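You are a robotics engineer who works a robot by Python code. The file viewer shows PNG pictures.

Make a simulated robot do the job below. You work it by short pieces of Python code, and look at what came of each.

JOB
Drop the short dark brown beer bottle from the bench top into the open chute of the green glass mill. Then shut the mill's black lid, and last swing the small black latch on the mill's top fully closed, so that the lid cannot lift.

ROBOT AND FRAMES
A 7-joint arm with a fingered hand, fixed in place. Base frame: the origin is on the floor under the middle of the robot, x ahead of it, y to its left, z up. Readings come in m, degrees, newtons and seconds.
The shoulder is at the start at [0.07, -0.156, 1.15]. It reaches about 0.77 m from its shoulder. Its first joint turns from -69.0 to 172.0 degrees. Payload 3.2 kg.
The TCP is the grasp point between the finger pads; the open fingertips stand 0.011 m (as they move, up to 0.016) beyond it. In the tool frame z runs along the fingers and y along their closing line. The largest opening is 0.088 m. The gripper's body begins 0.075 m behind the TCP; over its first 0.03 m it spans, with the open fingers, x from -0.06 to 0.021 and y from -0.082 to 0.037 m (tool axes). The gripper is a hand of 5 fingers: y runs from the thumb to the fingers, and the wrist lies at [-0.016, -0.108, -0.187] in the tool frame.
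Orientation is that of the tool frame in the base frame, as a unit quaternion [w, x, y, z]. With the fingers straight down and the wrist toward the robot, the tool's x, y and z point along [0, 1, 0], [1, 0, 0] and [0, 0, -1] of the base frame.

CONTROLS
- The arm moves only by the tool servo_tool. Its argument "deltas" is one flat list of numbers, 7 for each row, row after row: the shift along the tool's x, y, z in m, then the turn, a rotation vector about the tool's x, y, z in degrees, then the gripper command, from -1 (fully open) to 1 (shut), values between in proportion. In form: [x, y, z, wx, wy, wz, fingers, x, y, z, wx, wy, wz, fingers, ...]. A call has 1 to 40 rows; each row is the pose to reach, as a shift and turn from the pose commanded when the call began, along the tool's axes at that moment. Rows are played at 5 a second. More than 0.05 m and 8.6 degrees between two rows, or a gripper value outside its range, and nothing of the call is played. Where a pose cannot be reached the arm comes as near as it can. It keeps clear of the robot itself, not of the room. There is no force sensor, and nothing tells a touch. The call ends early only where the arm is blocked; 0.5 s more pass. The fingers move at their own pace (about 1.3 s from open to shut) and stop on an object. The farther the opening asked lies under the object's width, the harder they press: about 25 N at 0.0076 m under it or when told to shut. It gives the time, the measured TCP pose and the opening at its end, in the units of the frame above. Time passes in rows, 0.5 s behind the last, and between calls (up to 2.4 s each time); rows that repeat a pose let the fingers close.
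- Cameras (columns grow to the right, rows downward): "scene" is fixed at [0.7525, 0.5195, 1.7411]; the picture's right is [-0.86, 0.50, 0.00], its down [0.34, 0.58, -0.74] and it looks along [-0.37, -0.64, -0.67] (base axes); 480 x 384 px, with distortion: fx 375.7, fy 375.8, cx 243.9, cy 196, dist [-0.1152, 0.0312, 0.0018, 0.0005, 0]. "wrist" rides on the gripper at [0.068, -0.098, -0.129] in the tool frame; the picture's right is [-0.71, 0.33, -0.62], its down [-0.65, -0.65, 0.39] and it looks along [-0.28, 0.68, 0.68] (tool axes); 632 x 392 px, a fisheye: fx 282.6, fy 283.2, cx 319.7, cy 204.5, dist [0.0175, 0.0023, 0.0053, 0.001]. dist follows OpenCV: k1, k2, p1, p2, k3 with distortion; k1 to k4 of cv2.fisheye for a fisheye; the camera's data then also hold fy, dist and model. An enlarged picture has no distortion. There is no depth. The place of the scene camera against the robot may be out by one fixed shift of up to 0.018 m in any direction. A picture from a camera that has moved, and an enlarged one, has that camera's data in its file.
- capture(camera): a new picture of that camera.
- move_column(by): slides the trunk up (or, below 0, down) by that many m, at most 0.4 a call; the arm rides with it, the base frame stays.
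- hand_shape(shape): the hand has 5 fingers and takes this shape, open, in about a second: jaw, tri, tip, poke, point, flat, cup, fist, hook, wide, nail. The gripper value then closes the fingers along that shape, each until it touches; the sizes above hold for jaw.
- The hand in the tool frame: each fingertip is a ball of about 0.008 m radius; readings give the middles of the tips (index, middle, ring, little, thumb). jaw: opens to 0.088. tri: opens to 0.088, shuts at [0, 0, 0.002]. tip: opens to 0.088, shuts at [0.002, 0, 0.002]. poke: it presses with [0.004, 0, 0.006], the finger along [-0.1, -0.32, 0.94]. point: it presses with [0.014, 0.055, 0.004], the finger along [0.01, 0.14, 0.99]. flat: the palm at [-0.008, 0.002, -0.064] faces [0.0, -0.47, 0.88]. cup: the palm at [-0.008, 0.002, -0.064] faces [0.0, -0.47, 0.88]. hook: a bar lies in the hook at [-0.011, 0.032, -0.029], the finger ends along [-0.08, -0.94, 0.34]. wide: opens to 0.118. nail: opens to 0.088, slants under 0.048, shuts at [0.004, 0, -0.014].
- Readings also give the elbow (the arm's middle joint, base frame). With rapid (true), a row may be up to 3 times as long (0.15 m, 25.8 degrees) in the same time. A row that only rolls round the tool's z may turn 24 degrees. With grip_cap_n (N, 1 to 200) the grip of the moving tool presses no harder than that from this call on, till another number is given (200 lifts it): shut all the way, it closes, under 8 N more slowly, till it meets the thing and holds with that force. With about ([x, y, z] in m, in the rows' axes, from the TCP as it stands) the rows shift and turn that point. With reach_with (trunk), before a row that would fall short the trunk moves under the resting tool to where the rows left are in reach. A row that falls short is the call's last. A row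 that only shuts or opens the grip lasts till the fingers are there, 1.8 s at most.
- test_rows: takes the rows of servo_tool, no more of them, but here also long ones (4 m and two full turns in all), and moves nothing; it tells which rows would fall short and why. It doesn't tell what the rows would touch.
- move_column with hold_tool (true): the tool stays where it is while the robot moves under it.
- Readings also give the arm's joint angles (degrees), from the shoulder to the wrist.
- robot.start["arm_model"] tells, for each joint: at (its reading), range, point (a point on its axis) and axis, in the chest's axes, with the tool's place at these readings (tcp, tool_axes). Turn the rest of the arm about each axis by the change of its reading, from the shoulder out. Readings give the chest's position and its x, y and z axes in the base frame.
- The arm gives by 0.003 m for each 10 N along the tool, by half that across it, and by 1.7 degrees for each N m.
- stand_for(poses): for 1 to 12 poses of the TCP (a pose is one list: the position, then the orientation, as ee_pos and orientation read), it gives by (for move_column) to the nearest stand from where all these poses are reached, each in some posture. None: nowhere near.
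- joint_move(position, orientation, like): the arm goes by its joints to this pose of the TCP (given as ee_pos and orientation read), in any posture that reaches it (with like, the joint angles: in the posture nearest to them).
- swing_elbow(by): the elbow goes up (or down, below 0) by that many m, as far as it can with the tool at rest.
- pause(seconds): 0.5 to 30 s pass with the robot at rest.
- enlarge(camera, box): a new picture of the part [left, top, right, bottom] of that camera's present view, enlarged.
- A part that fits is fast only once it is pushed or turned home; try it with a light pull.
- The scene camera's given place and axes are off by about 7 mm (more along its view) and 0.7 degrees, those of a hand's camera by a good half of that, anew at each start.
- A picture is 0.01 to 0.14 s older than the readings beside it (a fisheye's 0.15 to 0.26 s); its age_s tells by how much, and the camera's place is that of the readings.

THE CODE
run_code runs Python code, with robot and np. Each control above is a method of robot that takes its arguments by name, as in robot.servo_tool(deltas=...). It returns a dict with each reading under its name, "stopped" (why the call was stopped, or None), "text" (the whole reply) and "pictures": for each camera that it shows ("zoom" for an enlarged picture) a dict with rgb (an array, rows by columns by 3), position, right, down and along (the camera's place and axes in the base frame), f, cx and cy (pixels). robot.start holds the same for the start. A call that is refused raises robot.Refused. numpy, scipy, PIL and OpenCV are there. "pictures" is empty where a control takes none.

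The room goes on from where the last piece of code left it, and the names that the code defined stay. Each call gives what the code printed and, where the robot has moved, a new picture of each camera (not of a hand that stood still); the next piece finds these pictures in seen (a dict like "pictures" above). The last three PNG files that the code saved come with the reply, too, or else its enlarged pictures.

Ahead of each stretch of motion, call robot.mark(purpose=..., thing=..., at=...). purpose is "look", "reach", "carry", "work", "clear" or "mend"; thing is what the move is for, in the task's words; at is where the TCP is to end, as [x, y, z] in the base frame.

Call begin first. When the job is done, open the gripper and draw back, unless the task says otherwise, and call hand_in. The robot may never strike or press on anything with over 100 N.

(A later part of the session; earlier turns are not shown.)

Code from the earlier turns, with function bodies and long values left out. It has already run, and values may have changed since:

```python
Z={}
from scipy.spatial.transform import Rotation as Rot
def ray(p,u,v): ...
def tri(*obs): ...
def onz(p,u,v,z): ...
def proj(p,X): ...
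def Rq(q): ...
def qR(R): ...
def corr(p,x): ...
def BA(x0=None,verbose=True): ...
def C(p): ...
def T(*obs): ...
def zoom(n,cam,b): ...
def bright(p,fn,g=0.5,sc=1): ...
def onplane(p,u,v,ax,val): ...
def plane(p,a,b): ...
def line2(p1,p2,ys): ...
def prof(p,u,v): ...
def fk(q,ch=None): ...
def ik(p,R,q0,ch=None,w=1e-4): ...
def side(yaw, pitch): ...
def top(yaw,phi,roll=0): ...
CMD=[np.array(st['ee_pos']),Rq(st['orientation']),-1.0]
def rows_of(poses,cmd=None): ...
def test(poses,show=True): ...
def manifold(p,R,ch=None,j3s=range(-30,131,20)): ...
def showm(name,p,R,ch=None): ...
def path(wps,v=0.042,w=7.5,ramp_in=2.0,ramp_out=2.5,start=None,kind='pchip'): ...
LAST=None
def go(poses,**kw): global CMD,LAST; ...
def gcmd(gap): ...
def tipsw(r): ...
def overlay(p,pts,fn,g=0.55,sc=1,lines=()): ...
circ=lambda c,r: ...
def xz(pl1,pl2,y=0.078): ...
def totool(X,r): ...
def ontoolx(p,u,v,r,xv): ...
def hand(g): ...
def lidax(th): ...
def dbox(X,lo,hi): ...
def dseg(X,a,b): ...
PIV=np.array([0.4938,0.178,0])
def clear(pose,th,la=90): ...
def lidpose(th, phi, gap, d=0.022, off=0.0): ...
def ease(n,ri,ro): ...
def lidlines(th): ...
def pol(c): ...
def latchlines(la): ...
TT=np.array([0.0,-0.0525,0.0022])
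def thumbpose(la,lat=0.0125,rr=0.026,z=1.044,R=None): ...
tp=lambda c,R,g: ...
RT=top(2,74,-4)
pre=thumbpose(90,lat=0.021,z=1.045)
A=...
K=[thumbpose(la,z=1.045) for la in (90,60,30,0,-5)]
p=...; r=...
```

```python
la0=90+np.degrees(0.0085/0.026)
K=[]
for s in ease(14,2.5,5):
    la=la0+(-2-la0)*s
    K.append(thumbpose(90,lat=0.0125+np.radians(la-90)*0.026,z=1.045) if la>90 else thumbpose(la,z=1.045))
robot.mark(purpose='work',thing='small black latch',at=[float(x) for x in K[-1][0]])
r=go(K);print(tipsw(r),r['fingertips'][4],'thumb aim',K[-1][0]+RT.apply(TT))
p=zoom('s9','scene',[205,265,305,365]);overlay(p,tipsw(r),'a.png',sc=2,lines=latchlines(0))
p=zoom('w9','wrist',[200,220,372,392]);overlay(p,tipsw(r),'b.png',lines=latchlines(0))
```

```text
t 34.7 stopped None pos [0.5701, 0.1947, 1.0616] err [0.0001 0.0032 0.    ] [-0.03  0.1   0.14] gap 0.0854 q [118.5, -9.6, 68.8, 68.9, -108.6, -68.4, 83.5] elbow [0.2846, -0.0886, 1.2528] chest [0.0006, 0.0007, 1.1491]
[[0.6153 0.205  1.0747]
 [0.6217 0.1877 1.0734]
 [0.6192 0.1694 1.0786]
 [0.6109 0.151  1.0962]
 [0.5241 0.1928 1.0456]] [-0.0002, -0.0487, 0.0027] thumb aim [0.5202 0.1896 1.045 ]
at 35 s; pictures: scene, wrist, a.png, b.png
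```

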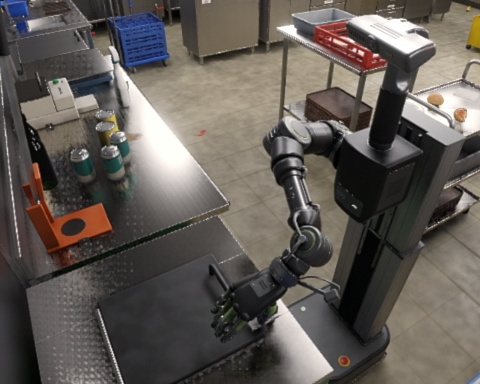

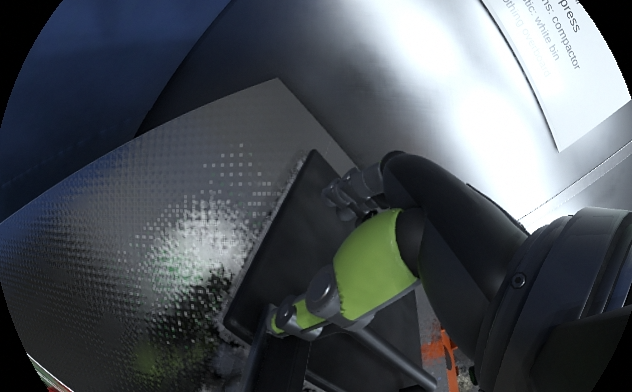

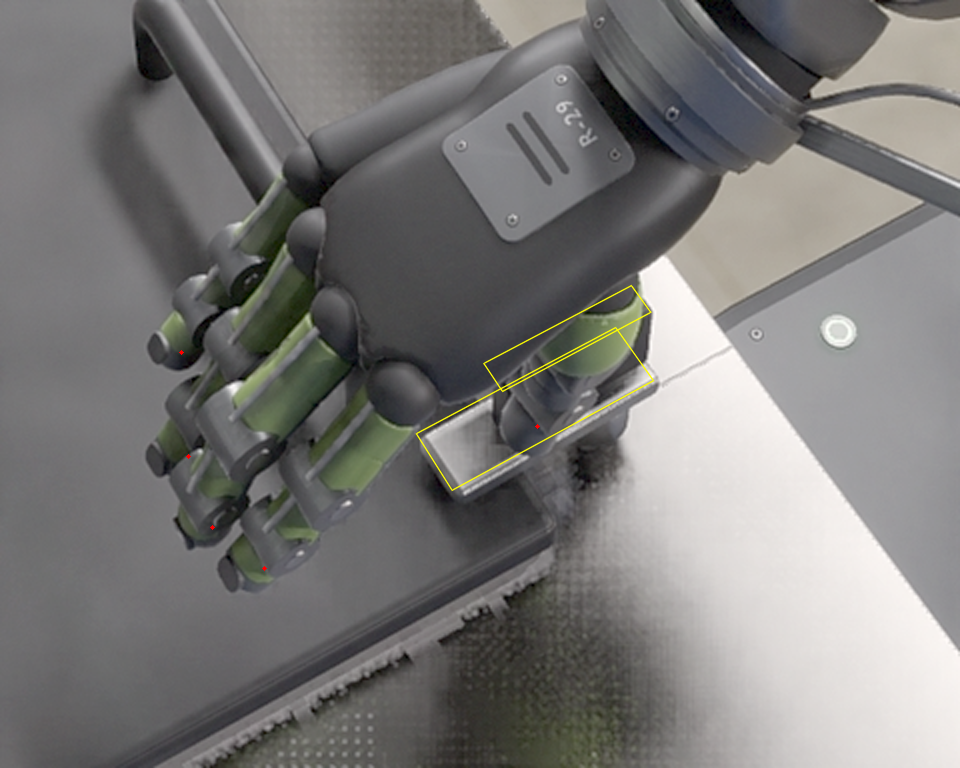

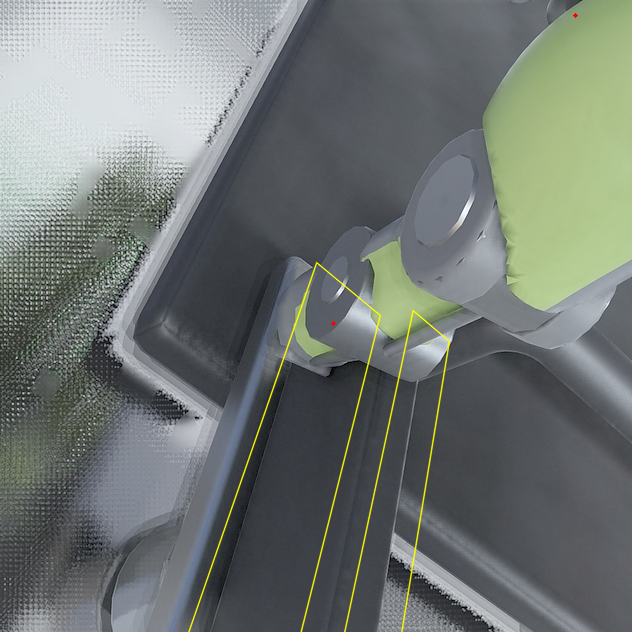

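```python
r9=LAST
bright(zoom('s9z','scene',[246,302,280,330]),'a.png',0.6,2)
bright(zoom('w9z','wrist',[215,292,315,392]),'b.png',0.45)
def ang(p,a,b,z):
    A_,B_=onplane(p,*a,2,z),onplane(p,*b,2,z);d=B_-A_;return round(float(np.degrees(np.arctan2(d[1],d[0]))),2),A_,B_
print('bar edge scene',ang(Z['s9'],(658/2,383/2),(460/2,493/2),1.0257))
print('fin far edge wrist',ang(Z['w9'],(380,631),(418,385),1.054))
print('fin base wrist',ang(Z['w9'],(214,631),(290,362),1.0257))
print('lid side wrist',ang(Z['w9'],(125,335),(300,0),1.005))
print('lid side scene',ang(Z['s9'],(550/2,523/2),(135/2,755/2),1.015))
```

```text
bar edge scene (0.45, array([0.48  , 0.1896, 1.0257]), array([0.5472, 0.1901, 1.0257]))
fin far edge wrist (2.55, array([0.4843, 0.1764, 1.054 ]), array([0.5186, 0.178 , 1.054 ]))
fin base wrist (3.34, array([0.4851, 0.1838, 1.0257]), array([0.5269, 0.1862, 1.0257]))
lid side wrist (0.72, array([0.5246, 0.2106, 1.005 ]), array([0.6388, 0.212 , 1.005 ]))
lid side scene (0.05, array([0.5268, 0.2057, 1.015 ]), array([0.6569, 0.2059, 1.015 ]))
at 35 s; pictures: a.png, b.png
```

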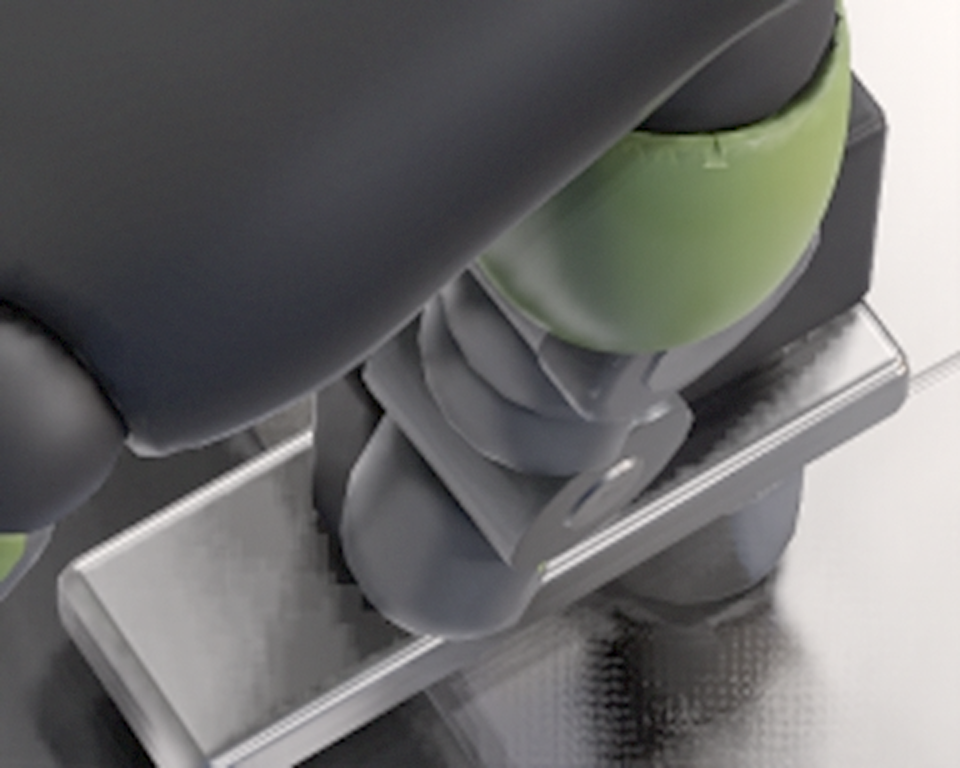

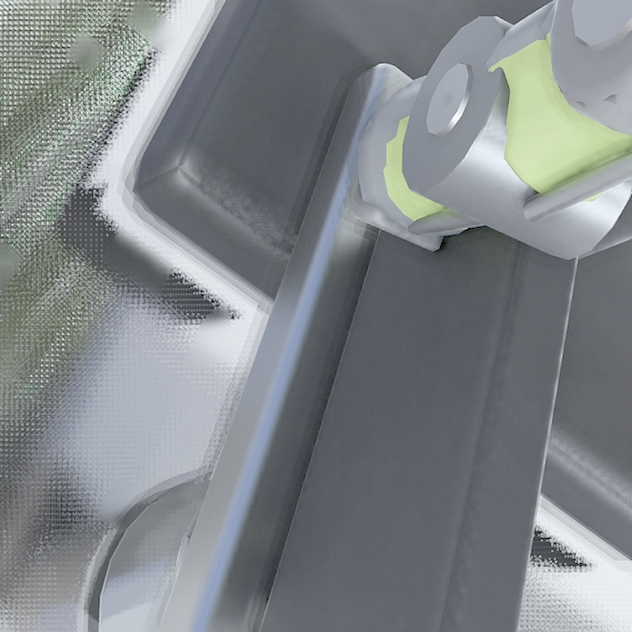

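```python
print('bar edge scene',ang(Z['s9z'],(897/2,362/2),(215/2,764/2),1.0257))
print('fin base wrist',ang(Z['w9z'],(265,631),(378,232),1.0257))
print('fin far wrist',ang(Z['w9z'],(519,631),(577,260),1.054))
print('lid side wrist',ang(Z['w9z'],(133,185),(219,0),1.005))
print('lid front wrist',ang(Z['w9z'],(541,494),(631,550),1.005),ang(Z['w9z'],(145,222),(631,550),1.005))
print('open pose for comparison',ang(Z['w8'],(398,434),(148,241),1.0257),ang(Z['s7l'],(411/2,238/2),(596/2,506/2),1.0257))
```

```text
bar edge scene (1.93, array([0.4799, 0.1882, 1.0257]), array([0.5458, 0.1904, 1.0257]))
fin base wrist (3.27, array([0.4865, 0.1838, 1.0257]), array([0.5265, 0.1861, 1.0257]))
fin far wrist (2.5, array([0.4855, 0.1768, 1.054 ]), array([0.5189, 0.1783, 1.054 ]))
lid side wrist (3.19, array([0.5256, 0.2092, 1.005 ]), array([0.5538, 0.2108, 1.005 ]))
lid front wrist (-86.92, array([0.5241, 0.1339, 1.005 ]), array([0.5252, 0.1149, 1.005 ])) (-88.52, array([0.5228, 0.2056, 1.005 ]), array([0.5252, 0.1149, 1.005 ]))
open pose for comparison (90.27, array([0.484 , 0.1653, 1.0257]), array([0.4837, 0.2337, 1.0257])) (90.23, array([0.5036, 0.1655, 1.0257]), array([0.5034, 0.2329, 1.0257]))
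at 35 s; pictures: none, as the robot has not moved
```

```python
p0=CMD[0].copy()
r=go([(p0+[-0.0005,-0.0016,0],RT,-1),(p0+[-0.001,-0.003,0],RT,-1)]);print(tipsw(r)[4],r['fingertips'][4])
bright(zoom('s10z','scene',[246,302,280,330]),'a.png',0.6,2)
bright(zoom('w10z','wrist',[215,292,315,392]),'b.png',0.45)
```

```text
t 35.7 stopped None pos [0.5705, 0.192, 1.0618] err [0.0015 0.0035 0.0002] [-0.2   0.24  0.25] gap 0.0862 q [118.8, -9.0, 68.8, 69.7, -108.6, -68.3, 83.9] elbow [0.2877, -0.0895, 1.2563] chest [0.0008, 0.0012, 1.1502]
[0.5208 0.1918 1.0442] [0.0015, -0.0526, 0.0029]
at 36 s; pictures: scene, wrist, a.png, b.png
```

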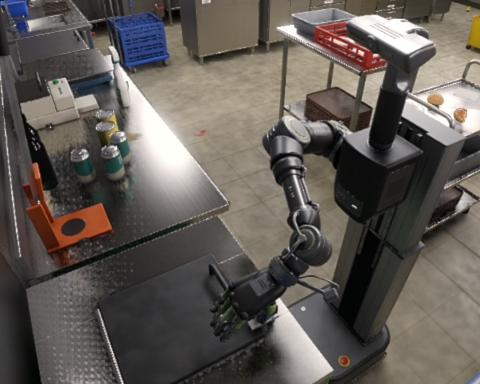

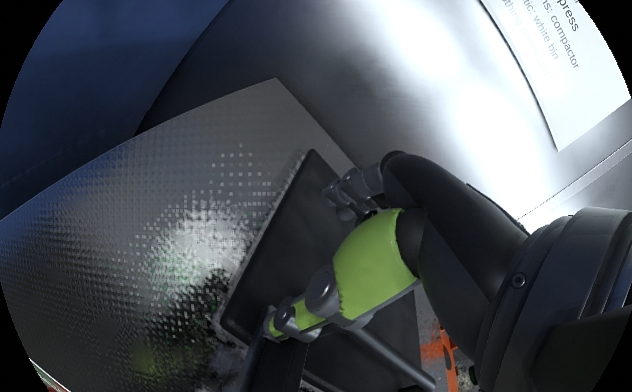

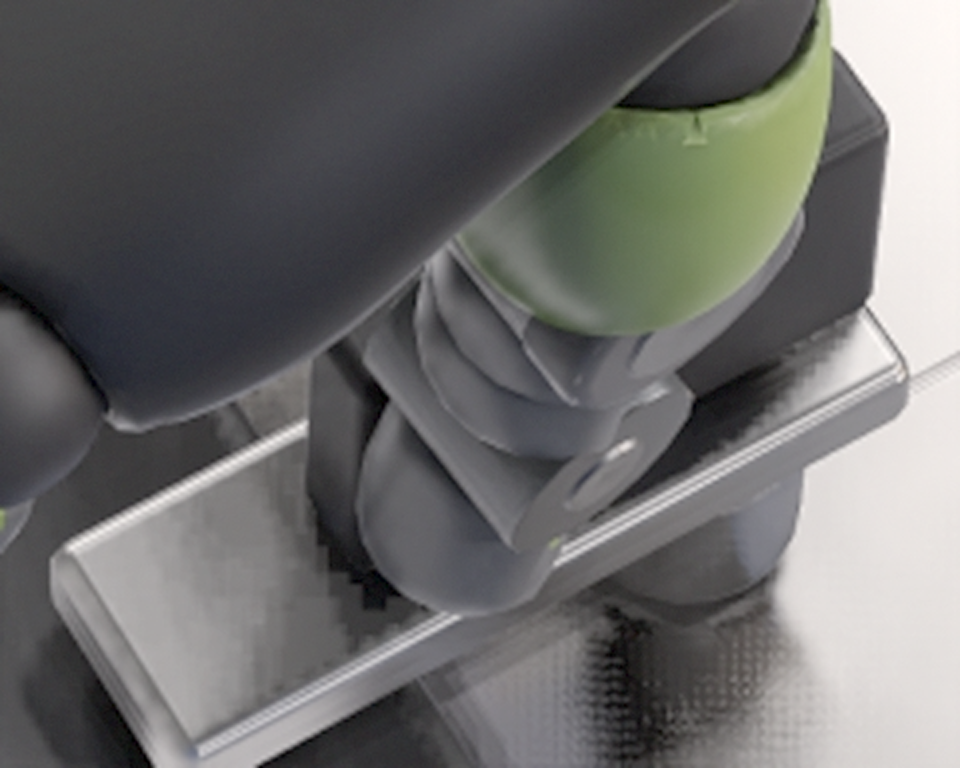

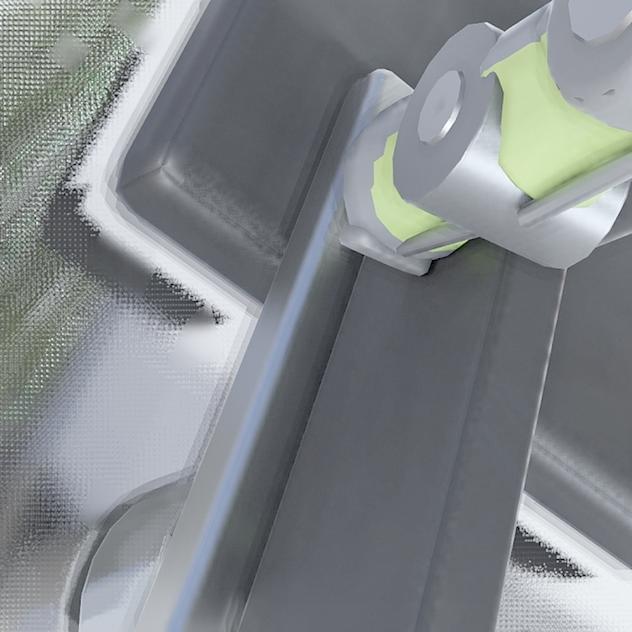

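```python
print('bar edge scene',ang(Z['s10z'],(897/2,365/2),(203/2,751/2),1.0257))
print('fin base wrist',ang(Z['w10z'],(241,631),(362,256),1.0257))
print('fin far wrist',ang(Z['w10z'],(497,631),(566,269),1.054))
print('lid front wrist',ang(Z['w10z'],(128,222),(631,560),1.005))
```

```text
bar edge scene (0.51, array([0.48  , 0.1884, 1.0257]), array([0.5461, 0.189 , 1.0257]))
fin base wrist (0.97, array([0.4852, 0.184 , 1.0257]), array([0.5227, 0.1847, 1.0257]))
fin far wrist (0.24, array([0.4843, 0.1767, 1.054 ]), array([0.5172, 0.1768, 1.054 ]))
lid front wrist (-88.78, array([0.5217, 0.2053, 1.005 ]), array([0.5237, 0.1121, 1.005 ]))
at 36 s; pictures: none, as the robot has not moved
```

```python
p0=CMD[0].copy();PE=np.array([0.50,0.13,1.22])
A=path([(p0+[0,0.012,0.006],RT,-1),(p0+[-0.008,0.014,0.06],RT,-1),(PE,top(5,74),-1)],v=0.036,ramp_in=3,ramp_out=3)
for a_ in A: c=clear(a_,0,0);print(a_[0].round(3),c['fin'],c['handle'])
r=test(A)
if 'every row is in reach' in r['text']:
    robot.mark(purpose='clear',thing='small black latch',at=[float(x) for x in PE])
    r=go(A)
    bright(zoom('s11z','scene',[226,290,296,346]),'a.png',0.6,2)
    bright(zoom('s11b','scene',[0,90,190,280]),'b.png',0.8,2)
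    bright(zoom('w11','wrist',[120,220,300,392]),'c.png',0.5)
```

```text
[0.569 0.194 1.063] (0.0005, 'thumb') (0.0383, 'thumb')
[0.568 0.201 1.077] (0.0096, 'thumb') (0.0456, 'thumb')
[0.564 0.202 1.106] (0.0312, 'thumb') (0.0585, 'thumb')
[0.556 0.2   1.14 ] (0.0626, 'thumb') (0.0827, 'thumb')
[0.542 0.187 1.169] (0.0905, 'thumb') (0.1064, 'thumb')
[0.526 0.167 1.193] (0.1147, 'thumb') (0.1299, 'thumb')
[0.512 0.147 1.209] (0.1348, 'thumb') (0.15, 'thumb')
[0.503 0.134 1.217] (0.1473, 'thumb') (0.1617, 'thumb')
[0.5  0.13 1.22] (0.1515, 'thumb') (0.165, 'mid')
every row is in reach
fingertips at the last pose, as now bent (base frame): [[0.545, 0.143, 1.235], [0.552, 0.125, 1.232], [0.551, 0.107, 1.236], [0.544, 0.088, 1.253], [0.451, 0.127, 1.203]]
t 38.5 stopped None pos [0.5011, 0.1299, 1.222] err [ 0.0011 -0.0001  0.002 ] [-0.26 -0.4   0.11] gap 0.0861 q [135.2, 12.0, 83.0, 87.3, -96.5, -77.5, 73.1] elbow [0.2496, -0.1816, 1.3223] chest [0.0003, 0.0002, 1.1493]
at 39 s; pictures: scene, wrist, a.png, b.png, c.png
```

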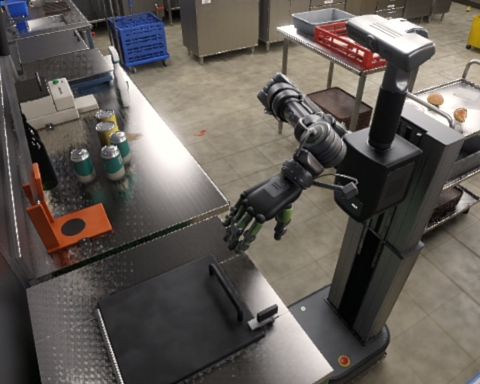

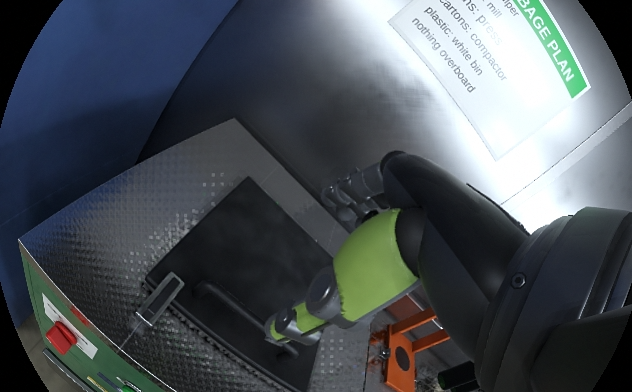

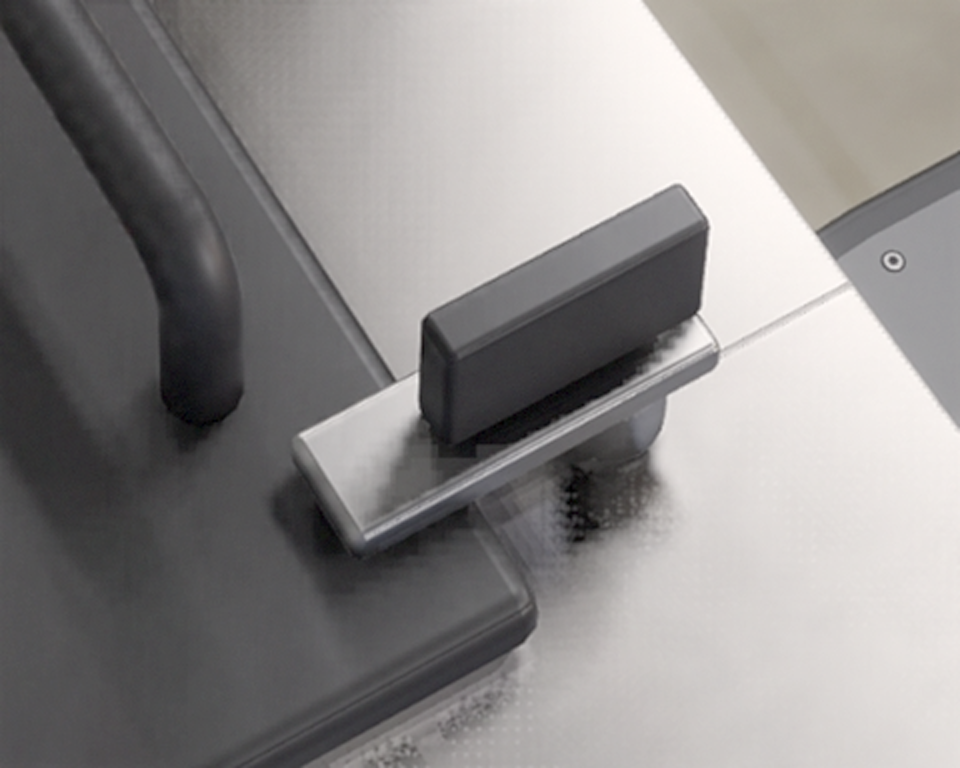

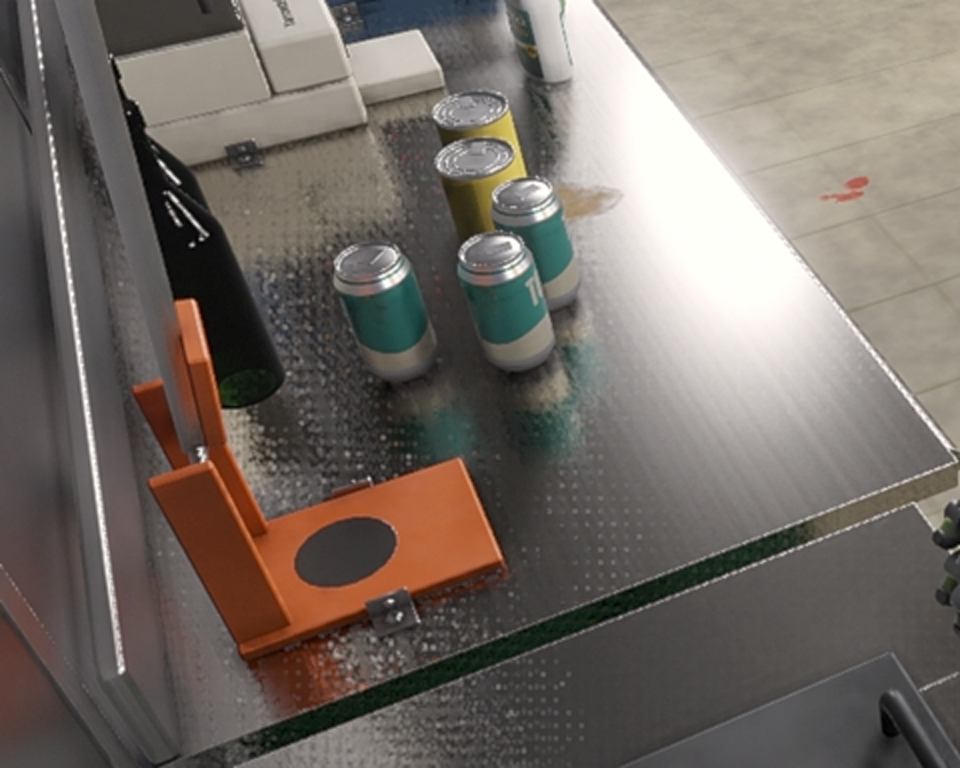

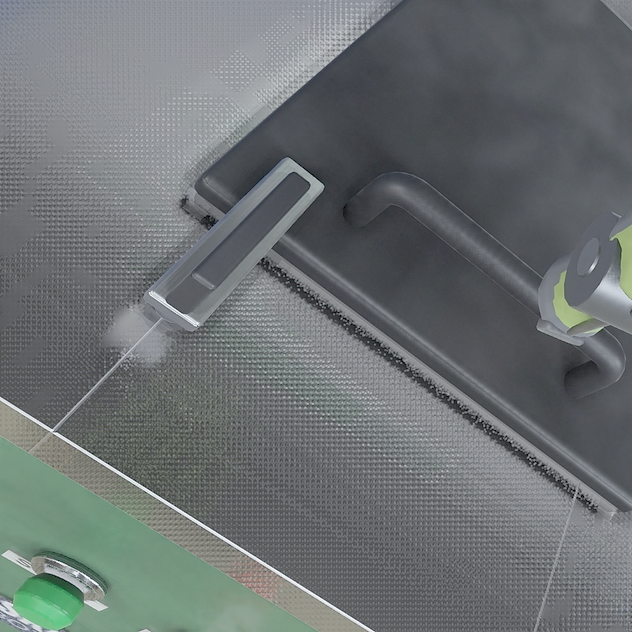

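```python
print('bar scene',ang(Z['s11z'],(712/2,346/2),(364/2,535/2),1.0257))
print('bar wrist',ang(Z['w11'],(197,326),(324,186),1.0257))
print('seam wrist',ang(Z['w11'],(53,431),(160,319),1.0))
print('lid side scene',ang(Z['s11z'],(525/2,612/2),(235/2,767/2),1.0135))
```

```text
bar scene (-0.06, array([0.4805, 0.1887, 1.0257]), array([0.5464, 0.1886, 1.0257]))
bar wrist (-0.0, array([0.4784, 0.1711, 1.0257]), array([0.5469, 0.1711, 1.0257]))
seam wrist (0.51, array([0.4433, 0.1812, 1.    ]), array([0.4835, 0.1815, 1.    ]))
lid side scene (-1.07, array([0.5275, 0.207 , 1.0135]), array([0.5799, 0.206 , 1.0135]))
at 39 s; pictures: none, as the robot has not moved
```

Request:
hand_in()

```text
Handed in.
```

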